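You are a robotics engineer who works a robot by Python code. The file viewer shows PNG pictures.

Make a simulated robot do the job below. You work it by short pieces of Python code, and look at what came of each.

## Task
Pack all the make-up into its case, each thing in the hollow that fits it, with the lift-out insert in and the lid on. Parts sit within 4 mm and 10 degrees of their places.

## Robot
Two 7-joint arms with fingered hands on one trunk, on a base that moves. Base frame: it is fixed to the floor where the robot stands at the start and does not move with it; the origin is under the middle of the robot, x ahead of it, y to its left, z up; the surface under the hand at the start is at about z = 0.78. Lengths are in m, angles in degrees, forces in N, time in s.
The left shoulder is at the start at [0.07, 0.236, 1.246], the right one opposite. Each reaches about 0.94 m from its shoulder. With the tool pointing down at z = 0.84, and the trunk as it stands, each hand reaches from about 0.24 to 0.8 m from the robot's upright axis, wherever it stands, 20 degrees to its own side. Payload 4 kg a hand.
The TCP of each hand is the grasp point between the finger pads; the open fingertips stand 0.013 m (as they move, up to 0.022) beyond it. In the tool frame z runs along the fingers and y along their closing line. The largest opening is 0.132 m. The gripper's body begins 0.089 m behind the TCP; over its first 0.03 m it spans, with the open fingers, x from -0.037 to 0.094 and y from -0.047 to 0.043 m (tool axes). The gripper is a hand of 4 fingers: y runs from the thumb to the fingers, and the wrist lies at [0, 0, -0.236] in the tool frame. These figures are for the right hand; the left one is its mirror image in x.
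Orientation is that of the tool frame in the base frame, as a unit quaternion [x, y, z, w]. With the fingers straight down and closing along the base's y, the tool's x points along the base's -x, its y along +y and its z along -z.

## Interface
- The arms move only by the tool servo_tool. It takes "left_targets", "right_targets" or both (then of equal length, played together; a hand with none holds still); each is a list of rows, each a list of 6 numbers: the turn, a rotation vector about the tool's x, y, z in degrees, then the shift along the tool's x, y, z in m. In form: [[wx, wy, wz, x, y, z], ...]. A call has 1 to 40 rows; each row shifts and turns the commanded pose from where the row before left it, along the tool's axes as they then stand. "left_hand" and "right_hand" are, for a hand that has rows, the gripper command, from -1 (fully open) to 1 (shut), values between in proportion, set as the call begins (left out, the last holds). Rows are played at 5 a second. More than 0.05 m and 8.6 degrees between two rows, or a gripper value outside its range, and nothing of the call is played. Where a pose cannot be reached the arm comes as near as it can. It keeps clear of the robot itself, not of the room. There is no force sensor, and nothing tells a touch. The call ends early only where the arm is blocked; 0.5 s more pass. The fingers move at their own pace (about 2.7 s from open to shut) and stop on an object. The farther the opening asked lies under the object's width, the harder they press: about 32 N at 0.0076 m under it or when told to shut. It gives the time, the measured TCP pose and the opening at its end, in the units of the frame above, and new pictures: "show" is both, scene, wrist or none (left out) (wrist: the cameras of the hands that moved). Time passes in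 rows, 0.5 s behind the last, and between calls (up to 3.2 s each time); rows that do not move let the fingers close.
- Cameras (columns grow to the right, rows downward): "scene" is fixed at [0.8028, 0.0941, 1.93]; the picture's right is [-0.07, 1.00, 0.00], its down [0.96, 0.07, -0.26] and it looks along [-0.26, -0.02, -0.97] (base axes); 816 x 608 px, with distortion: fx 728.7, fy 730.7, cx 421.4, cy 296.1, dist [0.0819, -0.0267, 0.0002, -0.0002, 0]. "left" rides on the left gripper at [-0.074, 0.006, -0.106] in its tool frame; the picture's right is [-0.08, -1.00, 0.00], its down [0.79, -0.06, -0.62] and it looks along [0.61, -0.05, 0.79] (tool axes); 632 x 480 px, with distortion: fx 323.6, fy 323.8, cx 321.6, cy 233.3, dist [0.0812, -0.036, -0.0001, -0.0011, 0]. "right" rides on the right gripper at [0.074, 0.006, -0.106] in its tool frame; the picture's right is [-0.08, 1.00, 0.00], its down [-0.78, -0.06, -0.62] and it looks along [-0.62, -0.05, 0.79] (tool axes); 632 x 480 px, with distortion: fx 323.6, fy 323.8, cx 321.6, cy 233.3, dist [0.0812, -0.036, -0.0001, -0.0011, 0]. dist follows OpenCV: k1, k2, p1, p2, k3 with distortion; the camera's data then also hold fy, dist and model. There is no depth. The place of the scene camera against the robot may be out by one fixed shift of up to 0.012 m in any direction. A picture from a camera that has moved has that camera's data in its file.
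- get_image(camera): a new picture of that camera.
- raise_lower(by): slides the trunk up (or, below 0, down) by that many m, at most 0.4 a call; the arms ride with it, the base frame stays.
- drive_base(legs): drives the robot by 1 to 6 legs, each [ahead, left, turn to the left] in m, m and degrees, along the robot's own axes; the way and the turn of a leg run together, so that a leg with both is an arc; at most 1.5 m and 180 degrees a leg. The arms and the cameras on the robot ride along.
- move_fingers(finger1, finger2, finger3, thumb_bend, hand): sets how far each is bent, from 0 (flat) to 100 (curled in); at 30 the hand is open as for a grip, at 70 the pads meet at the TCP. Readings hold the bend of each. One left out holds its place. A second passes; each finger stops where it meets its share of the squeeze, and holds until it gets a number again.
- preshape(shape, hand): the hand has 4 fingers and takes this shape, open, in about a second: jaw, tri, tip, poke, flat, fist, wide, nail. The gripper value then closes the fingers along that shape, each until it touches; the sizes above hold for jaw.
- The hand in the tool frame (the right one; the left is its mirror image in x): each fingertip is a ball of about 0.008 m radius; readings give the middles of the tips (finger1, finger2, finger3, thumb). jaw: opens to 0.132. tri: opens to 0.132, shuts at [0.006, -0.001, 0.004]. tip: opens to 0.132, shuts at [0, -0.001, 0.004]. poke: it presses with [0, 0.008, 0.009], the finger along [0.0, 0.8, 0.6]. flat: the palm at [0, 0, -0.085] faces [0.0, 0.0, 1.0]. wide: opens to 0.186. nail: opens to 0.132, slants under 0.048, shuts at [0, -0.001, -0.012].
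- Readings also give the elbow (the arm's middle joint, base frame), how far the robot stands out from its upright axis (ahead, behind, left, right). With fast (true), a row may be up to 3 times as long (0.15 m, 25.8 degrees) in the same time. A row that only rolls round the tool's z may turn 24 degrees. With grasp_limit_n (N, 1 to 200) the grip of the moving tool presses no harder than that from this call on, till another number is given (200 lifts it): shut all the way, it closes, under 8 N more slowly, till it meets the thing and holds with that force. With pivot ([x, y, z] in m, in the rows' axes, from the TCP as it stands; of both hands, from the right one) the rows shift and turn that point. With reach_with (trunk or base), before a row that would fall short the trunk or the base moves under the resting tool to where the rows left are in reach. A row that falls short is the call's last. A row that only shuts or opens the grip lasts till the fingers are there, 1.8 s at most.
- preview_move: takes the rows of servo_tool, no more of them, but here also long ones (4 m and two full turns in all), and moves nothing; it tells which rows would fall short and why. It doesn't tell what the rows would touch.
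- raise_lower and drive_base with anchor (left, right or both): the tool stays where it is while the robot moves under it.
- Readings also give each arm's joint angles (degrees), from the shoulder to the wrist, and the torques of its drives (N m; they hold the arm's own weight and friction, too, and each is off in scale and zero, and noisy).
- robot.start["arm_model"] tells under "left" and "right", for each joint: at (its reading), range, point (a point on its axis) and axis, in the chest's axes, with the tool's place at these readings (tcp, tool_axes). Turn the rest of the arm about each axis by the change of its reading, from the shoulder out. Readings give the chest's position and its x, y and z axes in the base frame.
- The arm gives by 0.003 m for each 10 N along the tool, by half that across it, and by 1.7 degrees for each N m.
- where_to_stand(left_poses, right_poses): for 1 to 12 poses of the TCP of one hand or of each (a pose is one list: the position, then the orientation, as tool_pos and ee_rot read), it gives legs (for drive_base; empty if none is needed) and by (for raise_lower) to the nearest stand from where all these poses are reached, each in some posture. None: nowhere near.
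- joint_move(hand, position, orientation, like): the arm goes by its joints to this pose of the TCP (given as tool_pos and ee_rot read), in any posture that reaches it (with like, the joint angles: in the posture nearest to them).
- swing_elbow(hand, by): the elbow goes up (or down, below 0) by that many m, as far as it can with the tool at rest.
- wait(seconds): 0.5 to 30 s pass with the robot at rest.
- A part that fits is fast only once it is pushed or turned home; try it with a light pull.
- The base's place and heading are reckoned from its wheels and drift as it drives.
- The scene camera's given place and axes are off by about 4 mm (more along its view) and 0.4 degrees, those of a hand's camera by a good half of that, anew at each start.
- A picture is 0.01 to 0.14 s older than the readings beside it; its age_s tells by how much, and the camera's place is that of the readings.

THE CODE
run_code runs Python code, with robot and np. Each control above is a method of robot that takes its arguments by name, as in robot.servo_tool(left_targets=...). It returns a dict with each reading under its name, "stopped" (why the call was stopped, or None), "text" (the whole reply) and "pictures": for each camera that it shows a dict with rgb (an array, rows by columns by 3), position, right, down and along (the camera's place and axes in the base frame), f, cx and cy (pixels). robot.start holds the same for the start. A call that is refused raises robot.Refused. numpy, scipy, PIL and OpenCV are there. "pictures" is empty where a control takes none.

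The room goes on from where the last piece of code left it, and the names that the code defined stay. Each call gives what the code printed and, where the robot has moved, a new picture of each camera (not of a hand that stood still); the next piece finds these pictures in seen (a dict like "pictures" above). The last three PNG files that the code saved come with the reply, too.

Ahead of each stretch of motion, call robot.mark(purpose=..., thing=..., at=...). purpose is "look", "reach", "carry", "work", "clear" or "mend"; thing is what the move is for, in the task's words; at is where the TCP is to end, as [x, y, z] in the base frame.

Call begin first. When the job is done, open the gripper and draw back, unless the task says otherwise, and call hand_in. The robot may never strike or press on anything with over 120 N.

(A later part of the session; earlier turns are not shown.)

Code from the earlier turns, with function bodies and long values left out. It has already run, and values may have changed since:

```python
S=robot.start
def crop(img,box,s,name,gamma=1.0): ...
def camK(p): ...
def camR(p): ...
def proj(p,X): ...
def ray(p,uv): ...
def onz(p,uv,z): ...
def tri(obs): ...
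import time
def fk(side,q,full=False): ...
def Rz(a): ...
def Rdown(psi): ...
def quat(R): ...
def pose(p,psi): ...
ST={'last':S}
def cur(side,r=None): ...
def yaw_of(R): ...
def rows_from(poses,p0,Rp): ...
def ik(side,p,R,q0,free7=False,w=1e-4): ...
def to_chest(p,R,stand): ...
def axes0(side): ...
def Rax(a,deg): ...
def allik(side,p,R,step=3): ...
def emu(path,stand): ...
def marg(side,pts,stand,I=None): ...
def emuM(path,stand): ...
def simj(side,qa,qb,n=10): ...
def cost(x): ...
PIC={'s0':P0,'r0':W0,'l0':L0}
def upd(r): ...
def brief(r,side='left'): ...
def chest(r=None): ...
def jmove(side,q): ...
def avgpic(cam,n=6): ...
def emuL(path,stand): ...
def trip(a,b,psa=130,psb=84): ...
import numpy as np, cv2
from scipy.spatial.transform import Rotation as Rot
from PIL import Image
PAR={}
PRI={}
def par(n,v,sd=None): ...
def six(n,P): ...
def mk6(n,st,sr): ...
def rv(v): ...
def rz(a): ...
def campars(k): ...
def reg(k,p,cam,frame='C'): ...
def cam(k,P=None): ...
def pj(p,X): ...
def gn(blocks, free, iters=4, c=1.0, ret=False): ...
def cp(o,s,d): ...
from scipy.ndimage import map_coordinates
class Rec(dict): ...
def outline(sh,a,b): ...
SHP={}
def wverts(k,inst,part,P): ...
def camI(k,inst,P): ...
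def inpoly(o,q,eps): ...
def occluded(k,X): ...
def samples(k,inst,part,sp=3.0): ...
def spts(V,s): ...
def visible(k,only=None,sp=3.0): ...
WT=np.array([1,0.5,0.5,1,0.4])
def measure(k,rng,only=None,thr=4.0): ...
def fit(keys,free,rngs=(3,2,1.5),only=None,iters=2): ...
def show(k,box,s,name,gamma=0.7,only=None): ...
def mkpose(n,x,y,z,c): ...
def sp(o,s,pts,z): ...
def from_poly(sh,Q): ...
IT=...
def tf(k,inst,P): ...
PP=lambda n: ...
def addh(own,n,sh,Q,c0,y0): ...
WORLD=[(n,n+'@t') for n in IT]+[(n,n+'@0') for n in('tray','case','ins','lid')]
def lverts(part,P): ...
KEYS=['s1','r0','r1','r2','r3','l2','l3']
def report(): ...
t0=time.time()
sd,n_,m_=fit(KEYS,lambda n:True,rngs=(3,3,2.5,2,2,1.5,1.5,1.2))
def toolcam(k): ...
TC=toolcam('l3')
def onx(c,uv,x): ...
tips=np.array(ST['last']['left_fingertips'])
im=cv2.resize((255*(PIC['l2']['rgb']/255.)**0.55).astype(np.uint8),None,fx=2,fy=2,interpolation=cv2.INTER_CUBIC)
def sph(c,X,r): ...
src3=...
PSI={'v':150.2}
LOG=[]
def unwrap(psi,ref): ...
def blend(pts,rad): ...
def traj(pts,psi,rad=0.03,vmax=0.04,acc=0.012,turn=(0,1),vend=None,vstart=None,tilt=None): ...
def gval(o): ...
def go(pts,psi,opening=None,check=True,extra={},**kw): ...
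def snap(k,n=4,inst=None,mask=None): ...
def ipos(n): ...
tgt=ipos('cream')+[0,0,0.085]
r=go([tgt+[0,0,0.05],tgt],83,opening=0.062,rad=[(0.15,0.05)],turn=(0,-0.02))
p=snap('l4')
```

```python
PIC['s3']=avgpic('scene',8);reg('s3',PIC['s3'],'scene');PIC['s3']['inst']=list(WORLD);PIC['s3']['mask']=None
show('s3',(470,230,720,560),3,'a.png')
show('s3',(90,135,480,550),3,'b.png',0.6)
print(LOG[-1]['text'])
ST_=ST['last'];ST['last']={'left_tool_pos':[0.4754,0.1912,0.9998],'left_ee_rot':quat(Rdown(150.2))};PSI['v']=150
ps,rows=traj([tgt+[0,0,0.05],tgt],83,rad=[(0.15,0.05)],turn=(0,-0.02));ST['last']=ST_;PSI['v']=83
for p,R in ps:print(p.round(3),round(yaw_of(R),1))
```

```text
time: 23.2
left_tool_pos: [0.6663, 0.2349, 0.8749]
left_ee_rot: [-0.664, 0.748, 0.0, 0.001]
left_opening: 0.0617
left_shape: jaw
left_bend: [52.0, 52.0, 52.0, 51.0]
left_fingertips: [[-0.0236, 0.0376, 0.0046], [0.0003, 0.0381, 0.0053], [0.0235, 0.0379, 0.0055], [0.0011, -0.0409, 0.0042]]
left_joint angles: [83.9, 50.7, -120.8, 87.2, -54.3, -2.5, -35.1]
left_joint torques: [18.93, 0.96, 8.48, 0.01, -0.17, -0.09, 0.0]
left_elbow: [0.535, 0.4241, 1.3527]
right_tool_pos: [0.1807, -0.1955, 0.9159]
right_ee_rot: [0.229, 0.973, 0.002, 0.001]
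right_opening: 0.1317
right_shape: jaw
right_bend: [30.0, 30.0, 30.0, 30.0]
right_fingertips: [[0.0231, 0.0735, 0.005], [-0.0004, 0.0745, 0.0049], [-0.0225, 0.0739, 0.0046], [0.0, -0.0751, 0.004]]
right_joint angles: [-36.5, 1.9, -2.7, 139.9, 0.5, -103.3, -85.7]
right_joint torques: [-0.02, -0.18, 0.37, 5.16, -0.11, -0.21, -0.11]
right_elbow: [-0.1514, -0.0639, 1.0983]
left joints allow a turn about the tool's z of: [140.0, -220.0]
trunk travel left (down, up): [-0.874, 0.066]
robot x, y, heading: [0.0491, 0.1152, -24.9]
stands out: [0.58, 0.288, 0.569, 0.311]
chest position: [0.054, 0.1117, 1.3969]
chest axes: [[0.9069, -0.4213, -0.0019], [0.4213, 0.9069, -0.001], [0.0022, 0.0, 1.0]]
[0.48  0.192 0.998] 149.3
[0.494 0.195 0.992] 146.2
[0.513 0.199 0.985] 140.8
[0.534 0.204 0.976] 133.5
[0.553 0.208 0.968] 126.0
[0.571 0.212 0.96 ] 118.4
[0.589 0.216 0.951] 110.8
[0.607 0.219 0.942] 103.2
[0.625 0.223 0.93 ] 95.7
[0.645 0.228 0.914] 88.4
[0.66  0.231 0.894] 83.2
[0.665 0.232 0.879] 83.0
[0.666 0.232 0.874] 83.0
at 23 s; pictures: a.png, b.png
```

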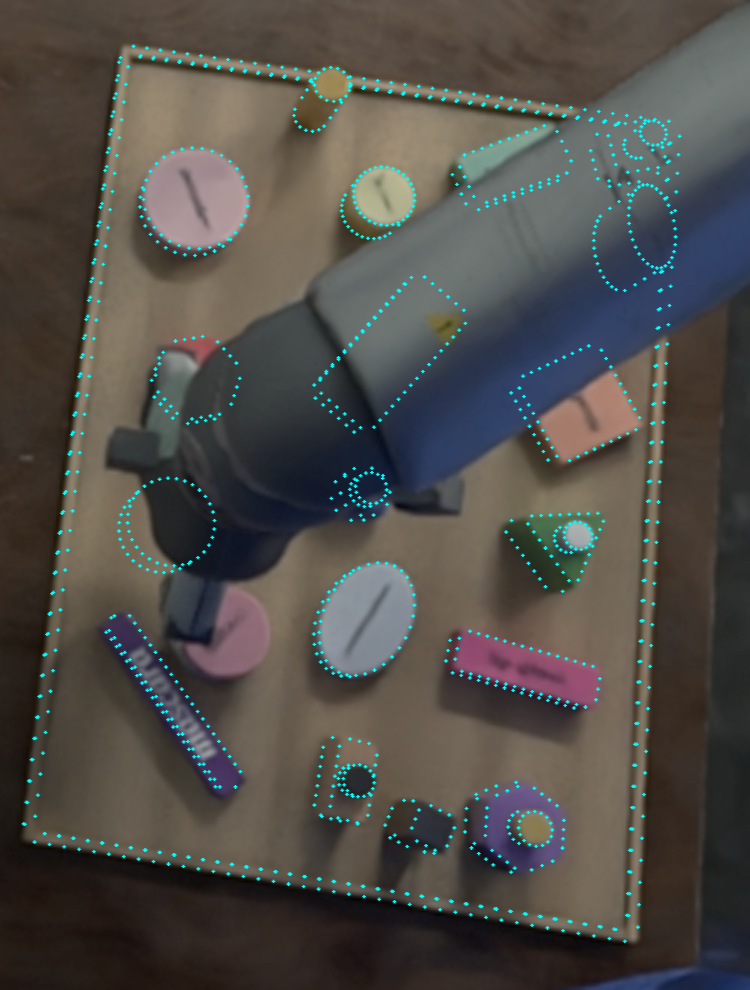

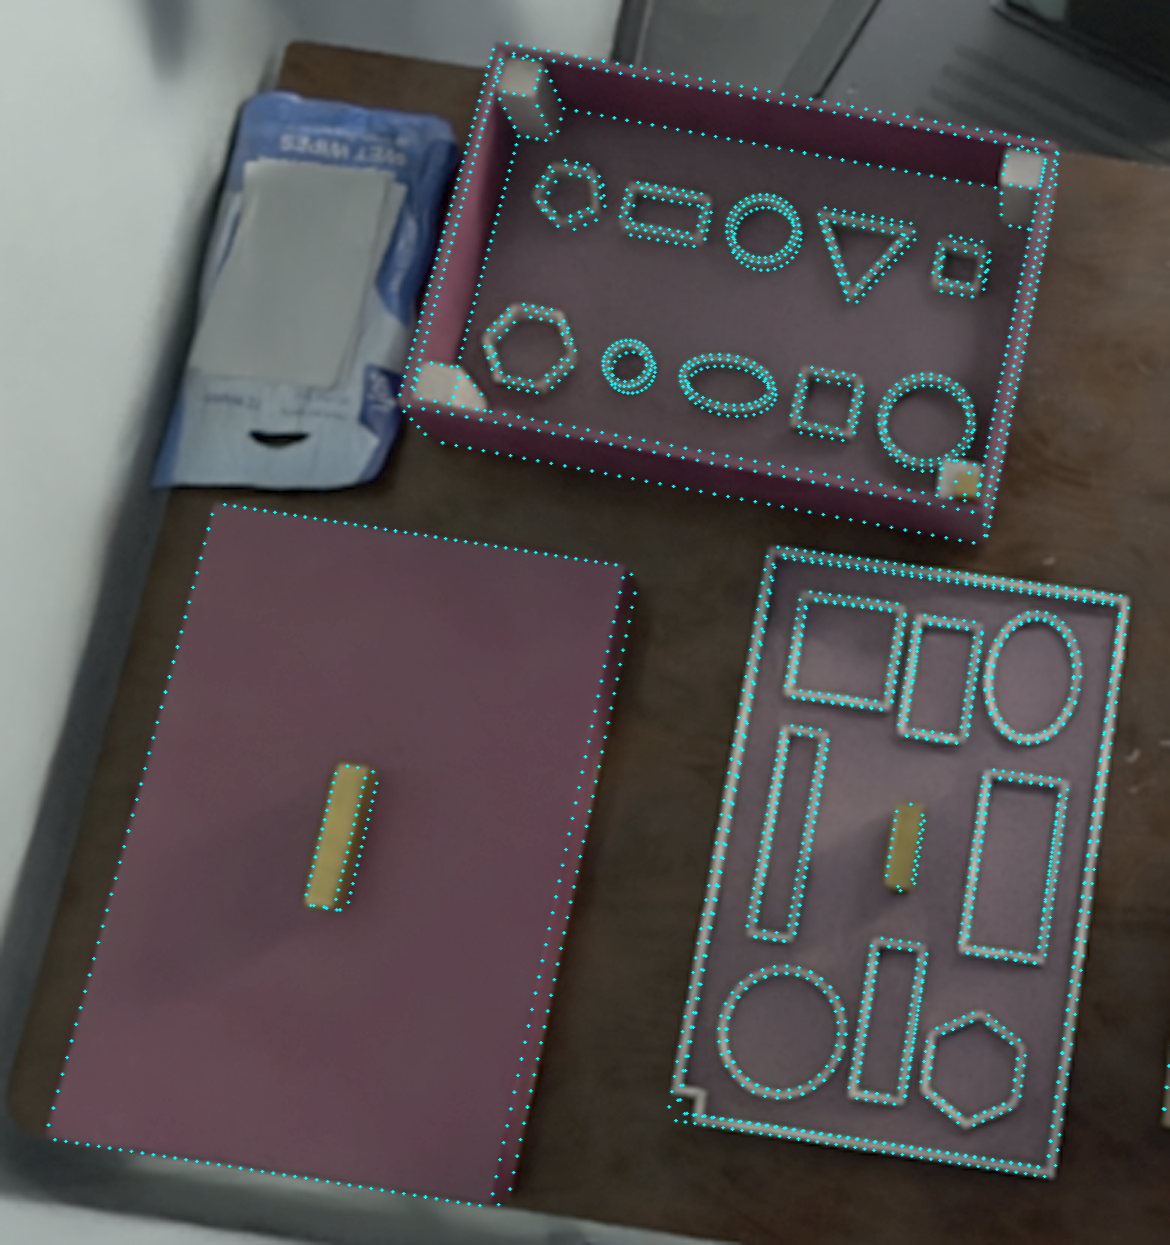

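```python
for k,p_ in(('start',S['pictures']['left']),('l3',PIC['l3']),('l4',PIC['l4'])):
    hp,hR=p_.get('tcp',cur('left',S));print(k,hR.T@(p_['position']-hp),(camR(p_)@hR).round(4).tolist())
print('finger',onx(TC,[(152,143),(62,198)],-0.033).round(4))
print('thumb',onx(TC,[(449,227),(536,298)],-0.011).round(4))
print(onz(cam('l4'),[(434,100)],PAR['ZT']+0.0377))
im=cv2.resize((255*(PIC['l4']['rgb']/255.)**0.55).astype(np.uint8),None,fx=2,fy=2,interpolation=cv2.INTER_CUBIC)
for t in [(-0.023,0.038,0.005),(0,0.038,0.005),(0.023,0.038,0.005),(0,-0.040,0.004)]:cv2.polylines(im,[((sph(TC,np.array(t),0.008)+.5)*2).astype(np.int32)],True,(0,255,255),1,cv2.LINE_AA)
Image.fromarray(im).save('a.png')
```

```text
start [-0.07369288  0.00413665 -0.10795623] [[-0.0742, -0.9972, 0.0014], [0.7856, -0.0594, -0.6159], [0.6143, -0.0446, 0.7878]]
l3 [-0.07517339  0.00455762 -0.1055    ] [[-0.0801, -0.9968, 0.0004], [0.7852, -0.0633, -0.616], [0.614, -0.049, 0.7878]]
l4 [-0.07291018  0.00713481 -0.10680065] [[-0.076, -0.9971, 0.0011], [0.7859, -0.0605, -0.6154], [0.6137, -0.0459, 0.7882]]
finger [[-0.033   0.0504 -0.0119]
 [-0.033   0.0565 -0.0441]]
thumb [[-0.011  -0.0475 -0.0142]
 [-0.011  -0.0617 -0.0454]]
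[[0.71890132 0.26261984 0.82666623]]
at 23 s; pictures: a.png
```

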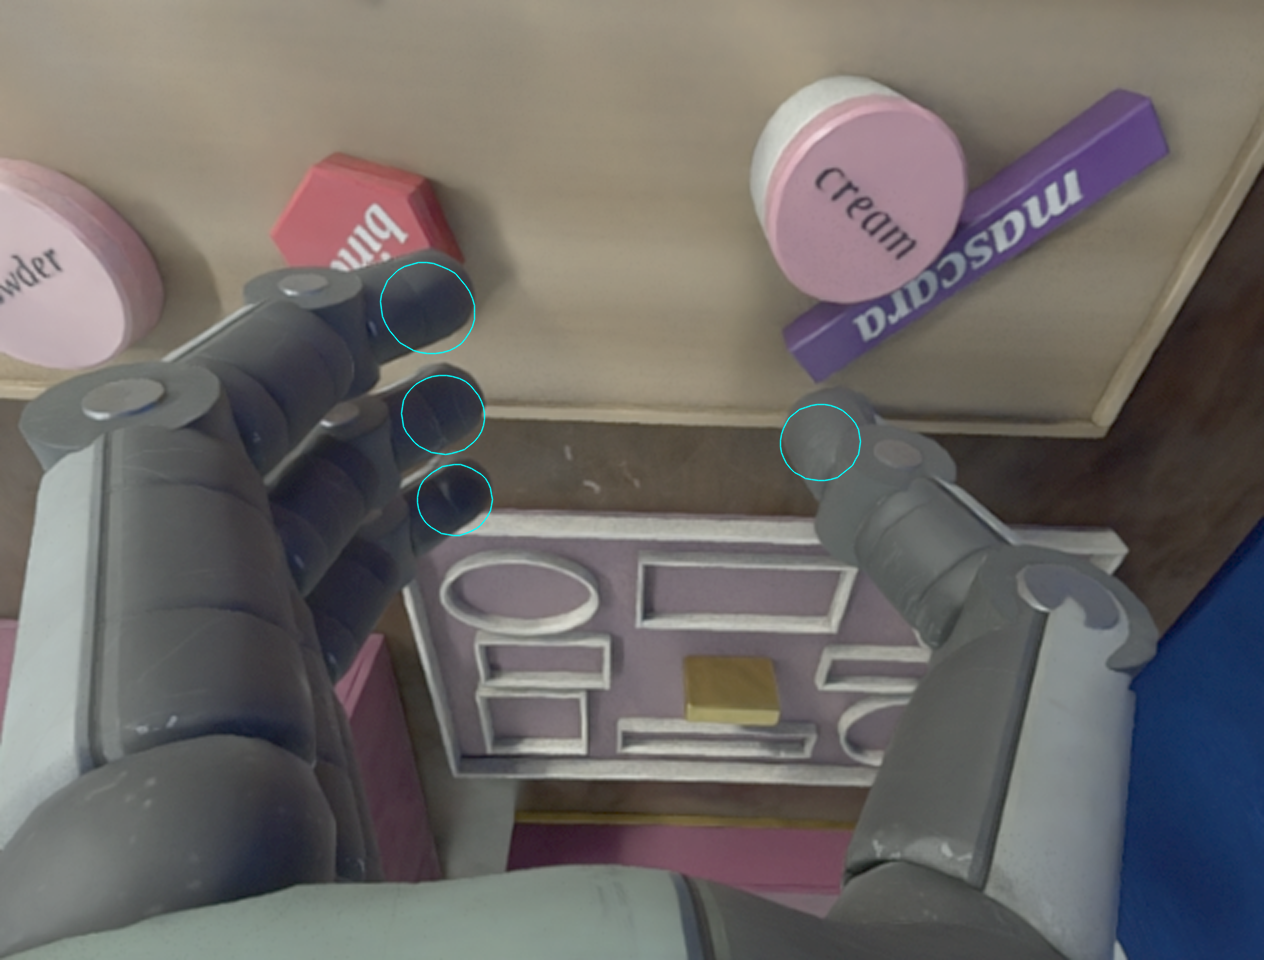

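```python
src4=r'''
from scipy.optimize import fsolve
def _f2(ty):
    B=np.array([0.027,-0.085]);L=(0.050,0.0327,0.0215)
    def J(v):
        a=np.array([v[0],v[0]-v[1],v[0]-1.54*v[1]]);return B+np.cumsum(np.c_[np.sin(a),np.cos(a)]*np.array(L)[:,None],0)
    v=fsolve(lambda v:J(v)[2]-[ty,0.005],[0.6,0.8]);return np.vstack([B,J(v)])
THA=[[0,0.062,0.132],[-38,-22.4,9]]
def _t2(o):
    B=np.array([-0.031,-0.081]);tip=np.array([-o/2-0.009,0.004]);a=np.radians(np.interp(o,*THA))
    D=tip-0.0192*np.array([-np.sin(a),np.cos(a)]);d=np.linalg.norm(D-B);u=(D-B)/d
    x=(0.047**2-0.0335**2+d*d)/(2*d);h=np.sqrt(max(0.047**2-x*x,0));return np.array([B,B+u*x+h*np.array([-u[1],u[0]]),D,tip])
_OS=np.linspace(0,0.132,34);_FJ=np.array([_f2(o/2+0.0072) for o in _OS])
def joints(o):
    return np.array([[np.interp(o,_OS,_FJ[:,i,j]) for j in(0,1)] for i in range(4)]),_t2(o)
RAD=np.array([0.0135,0.0118,0.0098,0.0082])
def spheres(o,oo=None,body=True,nper=6):
    F,T=joints(o);Fo=joints(o if oo is None else oo)[0];out=[]
    for idx,(x,J) in enumerate(((-0.023,Fo),(0,F),(0.023,Fo),(0,T))):
        for i in range(3):
            for t in np.linspace(0,1,nper+1)[(1 if i else 0):]:
                p=J[i]*(1-t)+J[i+1]*t;out.append((x,p[0],p[1],RAD[i]*(1-t)+RAD[i+1]*t,idx))
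    if body:
        for x in(-0.025,0,0.025):
            for y in(-0.03,0,0.03):out.append((x,y,-0.102,0.017,4))
        for x in(-0.05,-0.065,-0.08):out.append((x,0.006,-0.106,0.018,4))
        out.append((0.055,0,-0.115,0.015,4))
    return np.array(out)
def sdpoly(o,q):
    e=np.roll(o,-1,0)-o;w=q[:,None]-o[None];t=np.clip((w*e).sum(2)/(e*e).sum(1),0,1)
    d=np.linalg.norm(w-t[...,None]*e,axis=2).min(1);ins=(e[:,0]*w[...,1]-e[:,1]*w[...,0]>0).all(1)
    return np.where(ins,-d,d)
def solids(insts,k=None,skip=()):
    L=[]
    for inst in insts:
        t,R=tf(k,inst,PAR)
        for part in SHP[inst[0]]:
            if part[0] in skip:continue
            V=lverts(part,PAR)@R.T+t;th=part[2](PAR)[7];n=len(V)//(4 if th else 2);st=2 if n>10 else 1
            L.append((inst[0]+'/'+part[0],V[:n:st,:2],V[2*n:3*n:st,:2] if th else None,V[:n,2].mean()))
    return L
def clear(Sp,p,R,L,floor=None):
    X=Sp[:,:3]@R.T+p;best=(0.05,'')
    if floor is not None:best=min(best,((X[:,2]-Sp[:,3]-floor).min(),'floor'))
    for nm,o,inn,z1 in L:
        m=X[:,2]-Sp[:,3]-z1<best[0]
        if not m.any():continue
        c=o.mean(0)
        if np.linalg.norm(c-p[:2])>0.13+np.linalg.norm(o[0]-c)*2:continue
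        d=sdpoly(o,X[m,:2])
        if inn is not None:d=np.maximum(d,-sdpoly(inn,X[m,:2]))
        dz=X[m,2]-z1
        dd=np.where((d>0)&(dz>0),np.hypot(d,dz),np.maximum(d,dz))-Sp[m,3]
        j=dd.argmin();best=min(best,(dd[j],nm+':%d'%Sp[m][j,4]))
    return best
def Rhand(psi,al=0,be=0):return Rdown(psi)@rv([be,0,0])@rv([0,al,0])
PINCH=np.array([0,-0.001,0.0045])
def handmask(k,o,oo=None,grow=0.0015):
    tc=TC;M=np.zeros((480,632),np.uint8)
    cv2.fillPoly(M,[np.array([(0,405),(100,365),(190,432),(330,428),(365,444),(417,442),(430,415),(560,400),(566,480),(0,480)])],1)
    for s in spheres(o,oo,False,10):
        cv2.fillPoly(M,[np.round(sph(tc,s[:3],s[3]+grow)).astype(np.int32)],1)
    return M
'''
exec(src4)
for o in(0.132,0.062,0.045,0.02):print(o,[j.round(4).tolist() for j in joints(o)])
def hollow(n,own='case',ps=None):
    ps=ps or own+'@0';t,R=tf(None,(own,ps),PAR)
    return t+R@[PAR['H'+n+'.x'],PAR['H'+n+'.y'],PAR[own+':zf']],PAR[ps+'.c']+PAR['H'+n+'.c']
GR=dict(cream=(0.0434,0.032),blue=(0.0156,0.031),balm=(0.0314,0.024),lip=(0.0184,0.047),black=(0.018,0.047),teal=(0.0226,0.047),found=(0.0146,0.0445),polish=(0.0132,0.046),tri=(0.0134,0.0475),hexp=(0.0156,0.047))
for n in GR:
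    hp,hy=hollow(n);mkpose(n+'@c',*hp,hy)
def search(n,placed,psis,als=(0,),bes=(0,),rel=0.006):
    hp,hy=hollow(n);w,h=GR[n];Sp=spheres(w+rel);L=solids([('case','case@0')]+[(m,m+'@c') for m in placed]);res=[]
    for psi in psis:
        for al in als:
            for be in bes:
                R=Rhand(psi,al,be);c=clear(Sp,hp+[0,0,h]-R@PINCH,R,L);res.append((round(float(c[0])*1000,1),psi,al,be,c[1]))
    return sorted(res,reverse=True)
for n,pl_ in(('cream',[]),('blue',['cream']),('balm',['cream','blue'])):
    for als,bes in(((0,),(0,)),((-15,15),(0,)),((-25,25),(0,)),((-35,35),(0,)),((0,),(-10,10)),((-20,20),(-8,8))):
        print(n,search(n,pl_,range(-120,240,6),als,bes)[:3])
im=(255*(PIC['l4']['rgb']/255.)**0.55).astype(np.uint8);M=handmask('l4',0.062);im[cv2.morphologyEx(M,cv2.MORPH_GRADIENT,np.ones((2,2),np.uint8))>0]=(0,255,255);Image.fromarray(im).save('a.png')
```

```text
0.132 [[[0.027, -0.085], [0.0598, -0.0472], [0.0705, -0.0163], [0.0732, 0.005]], [[-0.031, -0.081], [-0.0639, -0.0475], [-0.072, -0.015], [-0.075, 0.004]]]
0.062 [[[0.027, -0.085], [0.0566, -0.0447], [0.0507, -0.0125], [0.0382, 0.005]], [[-0.031, -0.081], [-0.0606, -0.0445], [-0.0473, -0.0138], [-0.04, 0.004]]]
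0.045 [[[0.027, -0.085], [0.0532, -0.0424], [0.0441, -0.011], [0.0297, 0.005]], [[-0.031, -0.081], [-0.0572, -0.042], [-0.0401, -0.0132], [-0.0315, 0.004]]]
0.02 [[[0.027, -0.085], [0.0466, -0.039], [0.0334, -0.0091], [0.0172, 0.005]], [[-0.031, -0.081], [-0.0504, -0.0382], [-0.0294, -0.0121], [-0.019, 0.004]]]
cream [(-5.8, 96, 0, 0, 'case/wall:3'), (-6.1, 72, 0, 0, 'case/wall:3'), (-6.6, 90, 0, 0, 'case/wall:3')]
cream [(-2.9, 216, 15, 0, 'case/wall:2'), (-3.4, 66, -15, 0, 'case/wall:3'), (-4.9, 72, -15, 0, 'case/wall:3')]
cream [(0.2, 216, 25, 0, 'case/wall:3'), (-1.8, 222, 25, 0, 'case/wall:2'), (-3.0, 66, -25, 0, 'case/wall:3')]
cream [(-0.6, 60, -35, 0, 'case/wall:0'), (-1.2, 228, 35, 0, 'case/wall:2'), (-1.4, 222, 35, 0, 'case/Hpolish:0')]
cream [(2.3, 90, 0, 10, 'case/wall:3'), (2.0, 84, 0, 10, 'case/wall:3'), (-1.0, 96, 0, 10, 'case/post:3')]
cream [(1.9, 72, -20, 8, 'case/wall:3'), (0.3, 78, -20, 8, 'case/wall:3'), (-0.7, 84, -20, 8, 'case/wall:3')]
blue [(-2.5, -84, 0, 0, 'case/wall:3'), (-3.1, -90, 0, 0, 'case/wall:3'), (-3.2, -102, 0, 0, 'case/wall:3')]
blue [(1.2, 36, 15, 0, 'case/wall:3'), (-0.4, 42, 15, 0, 'case/wall:2'), (-0.4, -114, -15, 0, 'case/wall:3')]
blue [(1.3, -120, -25, 0, 'case/wall:0'), (1.1, 48, 25, 0, 'case/Hfound:0'), (1.0, 42, 25, 0, 'case/Hfound:0')]
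blue [(2.3, -120, -35, 0, 'case/Hblue:2'), (1.5, 234, -35, 0, 'case/Hblue:2'), (0.4, 66, 35, 0, 'case/post:2')]
blue [(5.1, -96, 0, 10, 'case/wall:0'), (4.2, -90, 0, 10, 'case/post:3'), (1.1, -84, 0, 10, 'case/post:3')]
blue [(5.1, -108, -20, 8, 'case/wall:0'), (4.1, -102, -20, 8, 'case/wall:3'), (3.0, -96, -20, 8, 'case/wall:3')]
balm [(5.2, 0, 0, 0, 'case/Htri:1'), (4.7, 6, 0, 0, 'case/Htri:1'), (4.6, 180, 0, 0, 'case/Hfound:1')]
balm [(5.5, -18, 15, 0, 'case/Hbalm:1'), (5.5, -42, 15, 0, 'case/Hbalm:1'), (5.4, 222, -15, 0, 'case/Hbalm:1')]
balm [(5.5, 228, -25, 0, 'case/Hbalm:1'), (5.5, -18, 25, 0, 'case/Hbalm:1'), (5.5, -24, 25, 0, 'case/Hbalm:1')]
balm [(5.0, 216, -35, 0, 'case/Hbalm:2'), (5.0, 198, -35, 0, 'case/Hbalm:2'), (5.0, 192, -35, 0, 'case/Hbalm:2')]
balm [(2.3, 162, 0, -10, 'case/Hbalm:3'), (2.3, -42, 0, -10, 'case/Hbalm:3'), (2.2, 180, 0, -10, 'case/Hbalm:3')]
balm [(3.0, 180, -20, -8, 'case/Hbalm:3'), (3.0, -42, 20, -8, 'case/Hbalm:3'), (2.9, 222, -20, -8, 'case/Hbalm:3')]
at 23 s; pictures: a.png
```

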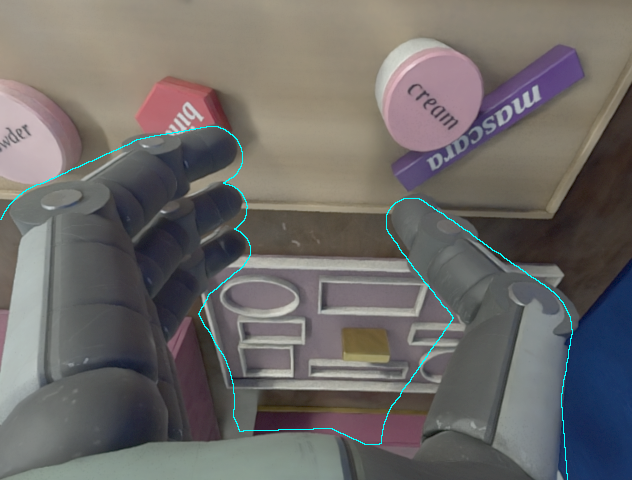

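```python
def spheres(o,oo=None,body=True,nper=6,c=0.0):
    F=joints(o+2*c)[0];T=joints(o-2*c)[1];Fo=joints(o+2*c if oo is None else oo)[0];out=[]
    for idx,(x,J) in enumerate(((-0.023,Fo),(0,F),(0.023,Fo),(0,T))):
        for i in range(3):
            for t in np.linspace(0,1,nper+1)[(1 if i else 0):]:
                p=J[i]*(1-t)+J[i+1]*t;out.append((x,p[0],p[1],RAD[i]*(1-t)+RAD[i+1]*t,idx))
    if body:
        for x in(-0.025,0,0.025):
            for y in(-0.03,0,0.03):out.append((x,y,-0.102,0.017,4))
        for x in(-0.05,-0.065,-0.08):out.append((x,0.006,-0.106,0.018,4))
        out.append((0.055,0,-0.115,0.015,4))
    return np.array(out)
def top(n):return PAR.get(n+':ht',PAR[n+':hb'])
def evalplace(n,L,psi,al,be,c=0,rel=0.0045,drop=0.002,under=0.0045,Sp=None):
    hp,hy=hollow(n);w=GR[n][0];h=top(n)-under-(w/2+0.008)*abs(np.sin(np.radians(be)))+drop
    R=Rhand(psi,al,be);Sp=spheres(w+rel,c=c) if Sp is None else Sp
    return clear(Sp,hp+[0,0,h]-R@(PINCH+[0,c,0]),R,L)
def search(n,placed,psis,als=(0,),bes=(0,),c=0):
    L=solids([('case','case@0')]+[(m,m+'@c') for m in placed]);Sp=spheres(GR[n][0]+0.0045,c=c);res=[]
    for psi in psis:
        for al in als:
            for be in bes:
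                cl=evalplace(n,L,psi,al,be,c,Sp=Sp);res.append((round(float(cl[0])*1000,1),psi,al,be,cl[1]))
    return sorted(res,reverse=True)
for c in(0,-0.01,-0.018):
    for als in((0,),(-12,12),(-22,22)):
        for bes in((0,),(5,),(10,)):print('cream',c,search('cream',[],list(range(54,102,4))+list(range(200,236,4)),als,bes,c)[:2])
for c in(0,-0.006):
    for als in((0,),(-12,12),(-22,22)):
        for bes in((0,),(4,)):print('blue',c,search('blue',[],list(range(20,60,4))+list(range(-124,-80,4)),als,bes,c)[:2])
for n in('lip','black','teal','found','polish','tri','hexp'):
    pl_=[m for m in GR if m!=n]
    print(n,search(n,pl_,[83,-97]),search(n,pl_,range(-120,240,5))[:2])
```

```text
cream 0 [(-3.9, 98, 0, 0, 'case/post:3'), (-4.2, 94, 0, 0, 'case/wall:3')]
cream 0 [(-0.9, 94, 0, 5, 'case/wall:3'), (-1.3, 90, 0, 5, 'case/wall:3')]
cream 0 [(2.1, 90, 0, 10, 'case/wall:3'), (1.9, 86, 0, 10, 'case/wall:3')]
cream 0 [(-3.1, 70, -12, 0, 'case/wall:3'), (-3.3, 216, 12, 0, 'case/wall:2')]
cream 0 [(-0.8, 74, -12, 5, 'case/wall:3'), (-1.2, 70, -12, 5, 'case/wall:0')]
cream 0 [(2.0, 78, -12, 10, 'case/wall:3'), (1.6, 74, -12, 10, 'case/wall:0')]
cream 0 [(-0.0, 216, 22, 0, 'case/wall:2'), (-1.1, 66, -22, 0, 'case/wall:3')]
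cream 0 [(0.5, 70, -22, 5, 'case/wall:3'), (-0.1, 212, 22, 5, 'case/wall:3')]
cream 0 [(2.5, 74, -22, 10, 'case/wall:3'), (1.4, 78, -22, 10, 'case/wall:3')]
cream -0.01 [(-0.3, 90, 0, 0, 'case/wall:3'), (-0.4, 94, 0, 0, 'case/post:3')]
cream -0.01 [(2.7, 90, 0, 5, 'case/post:3'), (2.6, 86, 0, 5, 'case/wall:3')]
cream -0.01 [(5.2, 86, 0, 10, 'case/Hcream:1'), (3.0, 90, 0, 10, 'case/post:3')]
cream -0.01 [(0.4, 74, -12, 0, 'case/wall:3'), (-0.3, 78, -12, 0, 'case/wall:3')]
cream -0.01 [(2.9, 78, -12, 5, 'case/wall:3'), (2.4, 82, -12, 5, 'case/wall:3')]
cream -0.01 [(5.1, 86, -12, 10, 'case/wall:3'), (5.1, 82, -12, 10, 'case/Hcream:1')]
cream -0.01 [(1.7, 70, -22, 0, 'case/wall:0'), (0.5, 74, -22, 0, 'case/wall:3')]
cream -0.01 [(3.5, 74, -22, 5, 'case/wall:0'), (2.5, 78, -22, 5, 'case/wall:3')]
cream -0.01 [(4.0, 82, -22, 10, 'case/Hcream:2'), (3.9, 86, -22, 10, 'case/Hcream:2')]
cream -0.018 [(3.4, 86, 0, 0, 'case/wall:3'), (3.3, 82, 0, 0, 'case/wall:0')]
cream -0.018 [(5.5, 86, 0, 5, 'case/post:3'), (3.1, 90, 0, 5, 'case/post:3')]
cream -0.018 [(5.2, 86, 0, 10, 'case/Hcream:1'), (3.4, 90, 0, 10, 'case/post:3')]
cream -0.018 [(3.9, 78, -12, 0, 'case/wall:3'), (3.3, 82, -12, 0, 'case/wall:3')]
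cream -0.018 [(6.2, 82, -12, 5, 'case/wall:3'), (5.8, 86, -12, 5, 'case/wall:3')]
cream -0.018 [(5.3, 90, -12, 10, 'case/Hcream:1'), (5.2, 86, -12, 10, 'case/Hcream:1')]
cream -0.018 [(3.6, 78, -22, 0, 'case/wall:3'), (3.6, 74, -22, 0, 'case/wall:0')]
cream -0.018 [(5.7, 82, -22, 5, 'case/wall:3'), (5.6, 78, -22, 5, 'case/wall:0')]
cream -0.018 [(4.0, 82, -22, 10, 'case/Hcream:2'), (3.9, 86, -22, 10, 'case/Hcream:2')]
blue 0 [(-0.7, -84, 0, 0, 'case/wall:3'), (-1.1, -88, 0, 0, 'case/wall:3')]
blue 0 [(2.1, -88, 0, 4, 'case/wall:3'), (1.8, -92, 0, 4, 'case/wall:3')]
blue 0 [(0.8, 36, 12, 0, 'case/wall:2'), (0.3, -112, -12, 0, 'case/wall:3')]
blue 0 [(2.7, -108, -12, 4, 'case/wall:3'), (2.0, -104, -12, 4, 'case/wall:3')]
blue 0 [(4.2, 36, 22, 0, 'case/Hfound:0'), (3.9, 40, 22, 0, 'case/wall:2')]
blue 0 [(3.8, -112, -22, 4, 'case/wall:3'), (2.4, -108, -22, 4, 'case/wall:3')]
blue -0.006 [(1.5, -88, 0, 0, 'case/wall:3'), (1.2, -92, 0, 0, 'case/wall:3')]
blue -0.006 [(4.2, -92, 0, 4, 'case/wall:3'), (4.1, -96, 0, 4, 'case/wall:3')]
blue -0.006 [(2.1, -108, -12, 0, 'case/wall:3'), (1.3, -104, -12, 0, 'case/wall:3')]
blue -0.006 [(4.7, -104, -12, 4, 'case/wall:3'), (4.1, -100, -12, 4, 'case/wall:3')]
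blue -0.006 [(4.3, 32, 22, 0, 'case/Hfound:0'), (4.1, 36, 22, 0, 'case/wall:2')]
blue -0.006 [(5.1, -108, -22, 4, 'case/wall:3'), (3.9, -104, -22, 4, 'case/wall:3')]
lip [(11.1, 83, 0, 0, 'teal/body:0'), (6.6, -97, 0, 0, 'case/wall:0')] [(11.8, 95, 0, 0, 'case/wall:3'), (11.4, 90, 0, 0, 'case/wall:3')]
black [(4.2, -97, 0, 0, 'case/wall:2'), (-7.8, 83, 0, 0, 'case/post:0')] [(6.1, -100, 0, 0, 'case/wall:2'), (4.9, -105, 0, 0, 'case/post:3')]
teal [(9.8, 83, 0, 0, 'case/wall:3'), (4.9, -97, 0, 0, 'case/wall:0')] [(12.1, 60, 0, 0, 'case/wall:3'), (11.2, 65, 0, 0, 'case/wall:3')]
found [(8.7, -97, 0, 0, 'case/wall:3'), (5.5, 83, 0, 0, 'case/wall:0')] [(18.7, -20, 0, 0, 'balm/body:2'), (18.6, -15, 0, 0, 'balm/body:1')]
polish [(9.0, 83, 0, 0, 'teal/body:2'), (7.7, -97, 0, 0, 'case/wall:0')] [(9.8, 80, 0, 0, 'cream/body:0'), (8.3, 75, 0, 0, 'cream/body:0')]
tri [(10.5, -97, 0, 0, 'case/wall:3'), (6.4, 83, 0, 0, 'case/wall:0')] [(17.6, 205, 0, 0, 'balm/body:0'), (16.8, 210, 0, 0, 'balm/body:0')]
hexp [(5.0, 83, 0, 0, 'case/wall:2'), (-6.1, -97, 0, 0, 'case/post:0')] [(6.8, 80, 0, 0, 'case/wall:2'), (6.3, 75, 0, 0, 'case/post:3')]
at 23 s; pictures: none, as the robot has not moved
```

```python
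for s_ in('.x','.y','.z','.c'):PAR['cream0@t'+s_]=PAR['cream@t'+s_]
PRI['cream0@t.c']=(0,0.01)
for k in('s1','s2','r0','r1','r2','r3','l2','l3'):PIC[k]['inst']=[(a,'cream0@t' if a=='cream' else b) for a,b in PIC[k]['inst']]
PAR['cream@t.x']=0.7189;PAR['cream@t.y']=0.2626
PAR['masc:b1']=0.008;PAR['masc:hb']=0.016;PAR['masc@t.y']-=0.001;PAR['ins:hh']=0.034;PAR['ins:zf']=0.003;PAR['ins:hr']=0.006;PAR['ins:tr']=0.003;PAR['ins:h']=0.011
PAR['gloss:b1']=0.0095;PAR['gloss:hb']=0.017
PIC['l4']['mask']=handmask('l4',0.062)
SDP,SDR=0.0006,0.08
for k in PIC:
    for s_ in('.x','.y','.z','.a','.b','.c'):
        if k+s_ in PRI:PRI[k+s_]=(0,SDP if s_ in('.x','.y','.z') else SDR)
KEYS=['s1','r0','r1','r2','r3','l2','l3','l4']
sd,n_,m_=fit(KEYS,lambda n:True,rngs=(5,4,3,2.5,2,2,1.5));print(n_,m_)
def report(items=IT):
    for c_ in('scene','left','right'):print(c_,six(c_,PAR).round(4),[round(float(sd.get(c_+s,0)),4) for s in('.x','.y','.z','.a','.b','.c')])
    print({k:round(float(PAR[k]),4) for k in PAR if k[:2] in('A.','B.','Z0','ZT')})
    for o in('case','ins'):print(o,{k.replace(o,''):round(float(PAR[k]),4) for k in PAR if k.startswith(o) and not k.endswith('.z')})
    for n in items:
        g=lambda k:round(float(PAR[k])*1000,1) if k in PAR else None
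        print('%7s'%n,IT[n][0],[round(float(PAR[n+'@t.'+s]),4) for s in'xy'],round(PAR[n+'@t.c'],1),'a,b',g(n+':a1'),g(n+':b1'),'h',g(n+':hb'),g(n+':ht'),'cap',g(n+':rc'),'| H',g('H'+n+'.x'),g('H'+n+'.y'),round(PAR['H'+n+'.c'],1),g('H'+n+':a1'),g('H'+n+':b1'))
report(['cream','masc','bindi','powder','gloss'])
for k in KEYS[1:]:print(k,six(k,PAR).round(4))
c=show('l4',(0,0,632,480),2,'a.png',0.6)
```

```text
14887 0.35
scene [-0.0112 -0.0081  0.0036  0.4528 -0.0939 -0.3747] [0.002, 0.0021, 0.0022, 0.0998, 0.0966, 0.095]
left [ 0.0026 -0.0004 -0.0021  0.024   0.3034  0.1492] [0.0007, 0.0007, 0.001, 0.0539, 0.0772, 0.0845]
right [ 0.0016  0.0027  0.0003  0.0904 -0.1502 -0.1569] [0.001, 0.0009, 0.001, 0.0585, 0.0828, 0.0814]
{'A.x': -0.003, 'A.y': -0.0012, 'A.c': -0.0195, 'B.x': 0.0002, 'B.y': -0.001, 'B.c': -0.1169, 'ZT': 0.7892, 'Z0': 0.7837}
case {'@0.x': 0.4135, '@0.y': -0.0799, '@0.c': -7.1692, ':a1': 0.0974, ':b1': 0.1475, ':t': 0.0049, ':h': 0.0691, ':zf': 0.0056, ':hr': 0.014, ':tr': 0.0008, ':p': 0.0103, ':hp': 0.0649, ':k': 0.0057, ':hk': 0.0818, ':kg': 0.0}
ins {'@0.x': 0.6984, '@0.y': 0.0296, '@0.c': -4.4297, ':a1': 0.1449, ':b1': 0.095, ':t': 0.0012, ':h': 0.0124, ':zf': 0.0004, ':hr': 0.0084, ':tr': 0.0003, ':ha': 0.0212, ':hb': 0.0063, ':hh': 0.035}
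  cream c [0.7182, 0.2604] -0.0 a,b 21.8 None h 37.6 None cap None | H 45.1 109.4 0.0 24.1 None
   masc r [0.7525, 0.2394] 38.5 a,b 49.9 6.4 h 14.0 None cap None | H -0.0 -62.7 -0.2 53.3 10.8
  bindi n6 [0.5891, 0.2464] -16.8 a,b 20.8 None h 15.2 None cap None | H 102.8 50.3 -0.1 23.2 None
 powder c [0.4929, 0.2427] 0.0 a,b 27.7 None h 15.4 None cap None | H 98.8 -48.0 0.0 30.3 None
  gloss r [0.7226, 0.4117] 78.4 a,b 35.3 9.0 h 19.7 None cap None | H 85.4 3.9 0.3 37.6 13.4
r0 [-0.      0.0002 -0.0003  0.0613 -0.0089 -0.0051]
r1 [ 0.0001 -0.0002 -0.0003 -0.0388 -0.0383 -0.0021]
r2 [ 0.0002  0.0001  0.0007 -0.0343  0.0094 -0.0361]
r3 [-0.0001  0.0001 -0.      0.0264  0.0138  0.0182]
l2 [ 0.     -0.0003 -0.0001 -0.0657 -0.0071 -0.0328]
l3 [ 0.0004  0.0003 -0.0002  0.0622  0.0809 -0.0185]
l4 [-0.0002 -0.      0.0001  0.0073 -0.0253  0.0752]
at 23 s; pictures: a.png
```

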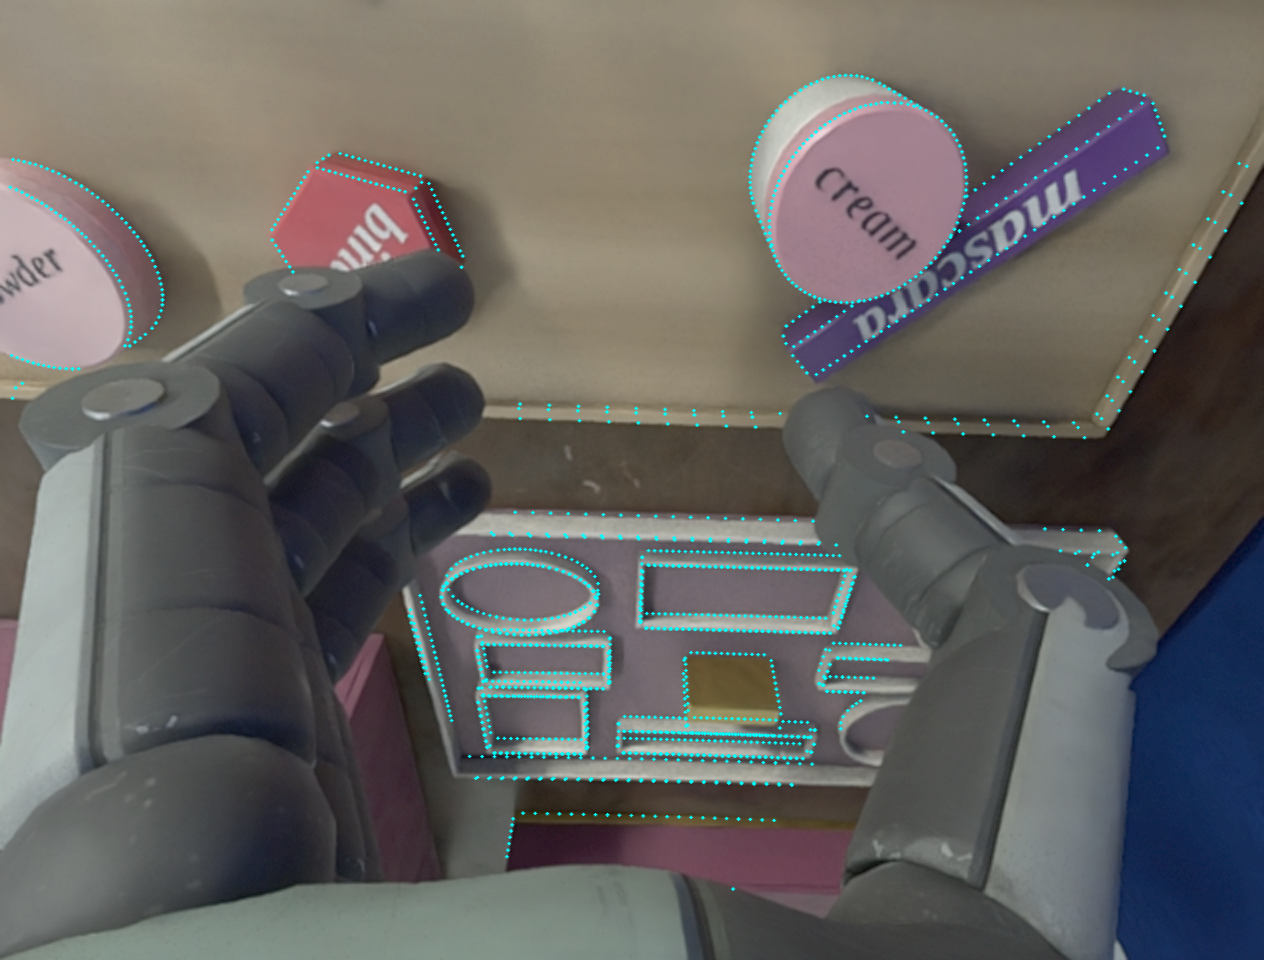

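```python
def measure(k,rng,only=None,thr=4.0):
    img=PIC[k]['img'];B=[]
    o=np.arange(-rng-1,rng+1.01,0.25)
    for inst,part,s,X,uv,nr in visible(k,only):
        tg=np.c_[nr[:,1],-nr[:,0]]
        q=uv[:,None,None]+nr[:,None,None]*o[None,:,None,None]+tg[:,None,None]*np.array([-1,0,1])[None,None,:,None]
        pr=np.stack([map_coordinates(img[...,ch],[q[...,1],q[...,0]],order=1,mode='nearest').mean(2) for ch in range(3)],-1)
        d=pr[:,4:]-pr[:,:-4];oo=o[2:-2]
        lum=d.mean(-1);g=np.sqrt(lum**2+2.0*((d-lum[...,None])**2).mean(-1))
        pk=np.zeros_like(g,bool);pk[:,1:-1]=(g[:,1:-1]>=g[:,:-2])&(g[:,1:-1]>g[:,2:])
        wt=WT[s[:,3].astype(int)].copy()
        if part[0][0]=='H' or part[0]=='rim':
            V=wverts(k,inst,part,PAR);n=len(V)//4;ty=s[:,3]
            s2=s.copy();s2[:,:2]=np.where((ty==2)[:,None],s[:,:2]-n,(s[:,:2]+2*n)%(4*n))
            side=np.sign(((pj(camI(k,inst,PAR),X+(spts(V,s2)-X)*0.2)-uv)*nr).sum(1))
            pol=(ty==0)|(ty==2);pk&=~pol[:,None]|(d[...,1]*side[:,None]>0)
            wt[ty==1]=0.15 if rng<=1.5 else 0;wt[ty==4]=0
        sc_=np.where(pk,g*np.exp(-0.5*(oo/(0.6*rng))**2),0);j=np.clip(sc_.argmax(1),1,len(oo)-2);i=np.arange(len(j))
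        g0,g1,g2=g[i,j-1],g[i,j],g[i,j+1];off=oo[j]+0.25*np.clip(0.5*(g0-g2)/(g0-2*g1+g2-1e-9),-1,1)
        ok=(sc_.max(1)>0)&(g1>thr)&(np.abs(off)<=rng)&(wt>0)
        if ok.sum()<1:continue
        tgt=(uv+nr*off[:,None])[ok];s_=s[ok];n_=nr[ok]
        f=lambda P,inst=inst,part=part,s_=s_,n_=n_,tgt=tgt:((pj(camI(k,inst,P),spts(wverts(k,inst,part,P),s_))-tgt)*n_).sum(1)
        rec=Rec(PAR);f(rec)
        B.append((f,list(dict.fromkeys(rec.seen)),wt[ok]*np.clip(g1[ok]/15,0.2,1)*PIC[k].get('w',1.0)))
    return B
HG=dict(blue=(-45,-110,0),found=(-45,-55,90),balm=(-45,0,0),tri=(-45,55,0),black=(-45,110,0),hexp=(45,-110,30),lip=(45,-55,0),teal=(45,0,90),polish=(45,55,0),cream=(45,110,0),
 orange=(-98,-48,0),hair=(-90,4,0),oval=(-98,52,0),masc=(0,-62,0),eye=(0,56,0),powder=(98,-48,0),gloss=(85,4,0),bindi=(102,50,0))
PAR['masc:b1']=0.007;PAR['gloss:hb']=0.018;PAR['black:a1']=0.009
for n,(x,y,c_) in HG.items():
    par('H'+n+'.x',x/1000,0.0003);par('H'+n+'.y',y/1000,0.0003);par('H'+n+'.c',c_,0.1)
    for s_ in(':a1',':b1'):
        if 'H'+n+s_ in PAR:PAR['H'+n+s_]=PAR[n+s_]+0.0013
PAR.update({'case:tr':0.0028,'case:hr':0.012,'ins:tr':0.003,'ins:hr':0.006,'ins:zf':0.003,'ins:t':0.003,'ins:h':0.011,'ins:a1':0.1435,'ins:b1':0.0935})
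sd,n_,m_=fit(KEYS,lambda n:not(':' in n and n[0]=='H') and n not in('case:tr','ins:tr','ins:t','ins:zf'),rngs=(2.5,2,2))
sd,n_,m_=fit(KEYS,lambda n:True,rngs=(2,1.5,1.5,1.2));print(n_,m_)
report()
for k in KEYS[1:]:print(k,six(k,PAR).round(4))
c=show('l4',(180,230,580,420),3,'a.png',0.6)
```

```text
13513 0.23
scene [-0.0106 -0.0046  0.0014  0.2977 -0.0755 -0.4177] [0.002, 0.0021, 0.0013, 0.0972, 0.0945, 0.0941]
left [ 0.0028 -0.0003 -0.0017 -0.1212  0.3289  0.0323] [0.0007, 0.0007, 0.0009, 0.0543, 0.0766, 0.0838]
right [ 0.0008  0.0025 -0.0002 -0.078  -0.137  -0.1111] [0.0008, 0.0009, 0.0009, 0.0575, 0.0815, 0.0805]
{'A.x': -0.0007, 'A.y': 0.0003, 'A.c': -0.074, 'B.x': -0.0001, 'B.y': -0.0002, 'B.c': -0.0674, 'ZT': 0.7879, 'Z0': 0.7826}
case {'@0.x': 0.4132, '@0.y': -0.08, '@0.c': -7.1154, ':a1': 0.0977, ':b1': 0.1478, ':t': 0.0051, ':h': 0.0692, ':zf': 0.006, ':hr': 0.0124, ':tr': 0.0025, ':p': 0.0103, ':hp': 0.0651, ':k': 0.0057, ':hk': 0.0817, ':kg': -0.0}
ins {'@0.x': 0.6983, '@0.y': 0.0297, '@0.c': -4.4665, ':a1': 0.1435, ':b1': 0.0934, ':t': 0.0034, ':h': 0.0102, ':zf': 0.0012, ':hr': 0.0057, ':tr': 0.0031, ':ha': 0.0212, ':hb': 0.0065, ':hh': 0.0341}
    lip c [0.438, 0.3065] 0.0 a,b 9.2 None h 54.6 None cap None | H 44.8 -55.0 0.0 10.5 None
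 powder c [0.493, 0.2433] 0.0 a,b 27.8 None h 15.4 None cap None | H 98.0 -48.0 0.0 28.7 None
   balm c [0.4891, 0.3393] -0.0 a,b 15.8 None h 29.8 None cap None | H -44.9 0.0 0.0 17.2 None
  cream c [0.7187, 0.2605] -0.0 a,b 21.8 None h 37.8 None cap None | H 44.9 109.8 0.0 23.0 None
   teal e [0.5028, 0.468] 7.8 a,b 21.9 11.3 h 54.1 None cap None | H 44.9 -0.1 90.0 23.1 12.6
   oval e [0.7056, 0.3348] -30.8 a,b 30.7 20.8 h 13.8 None cap None | H -98.1 52.0 0.0 31.8 21.9
   hair r [0.4629, 0.4114] 114.3 a,b 27.9 13.9 h 15.4 None cap None | H -90.1 4.1 -0.0 28.9 14.9
    eye r [0.5685, 0.3475] -39.0 a,b 42.1 17.9 h 15.1 None cap None | H -0.1 56.1 0.0 43.5 18.8
 orange r [0.5885, 0.4424] 28.7 a,b 24.0 None h 14.7 None cap None | H -98.1 -48.0 0.0 25.0 None
  gloss r [0.7234, 0.4124] 78.3 a,b 35.5 9.0 h 19.9 None cap None | H 85.0 4.0 -0.0 36.1 10.8
   masc r [0.753, 0.2395] 38.3 a,b 50.0 6.4 h 14.1 None cap None | H 0.0 -62.0 -0.0 50.9 8.9
  bindi n6 [0.5894, 0.2468] -16.9 a,b 20.8 None h 15.3 None cap None | H 102.0 50.0 0.0 21.7 None
  black r [0.8034, 0.3569] 67.7 a,b 8.9 None h 54.3 None cap None | H -44.9 109.8 0.0 10.1 None
 polish r [0.4531, 0.4701] 103.2 a,b 13.0 None h 28.5 53.1 cap 6.6 | H 44.9 54.9 0.0 14.2 None
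  found r [0.7846, 0.3228] -9.1 a,b 18.8 9.2 h 38.4 55.4 cap 6.9 | H -45.0 -55.1 90.0 20.3 10.6
    tri n3 [0.6615, 0.4281] 6.4 a,b 12.0 None h 38.2 53.9 cap 6.7 | H -44.8 55.1 0.0 13.3 None
   blue n5 [0.6429, 0.3319] -30.9 a,b 12.0 None h 22.6 35.9 cap 7.8 | H -45.0 -110.0 -0.0 13.5 None
   hexp n6 [0.8001, 0.4046] -4.4 a,b 18.2 None h 36.7 54.1 cap 7.8 | H 44.9 -109.9 30.0 19.4 None
r0 [ 0.      0.0002 -0.0002 -0.0298 -0.0074 -0.0089]
r1 [ 0.0003 -0.0002 -0.0001 -0.027  -0.0257 -0.0298]
r2 [-0.      0.0001  0.0006  0.0018  0.0064  0.0073]
r3 [-0.0002  0.0001 -0.0003  0.0425  0.0048  0.0136]
l2 [ 0.0001 -0.0001 -0.0003  0.0231  0.0318 -0.0405]
l3 [ 0.0003  0.0004 -0.0003  0.0308  0.0437 -0.0332]
l4 [-0.0001 -0.0003  0.0004 -0.0733 -0.0229  0.0788]
at 23 s; pictures: a.png
```

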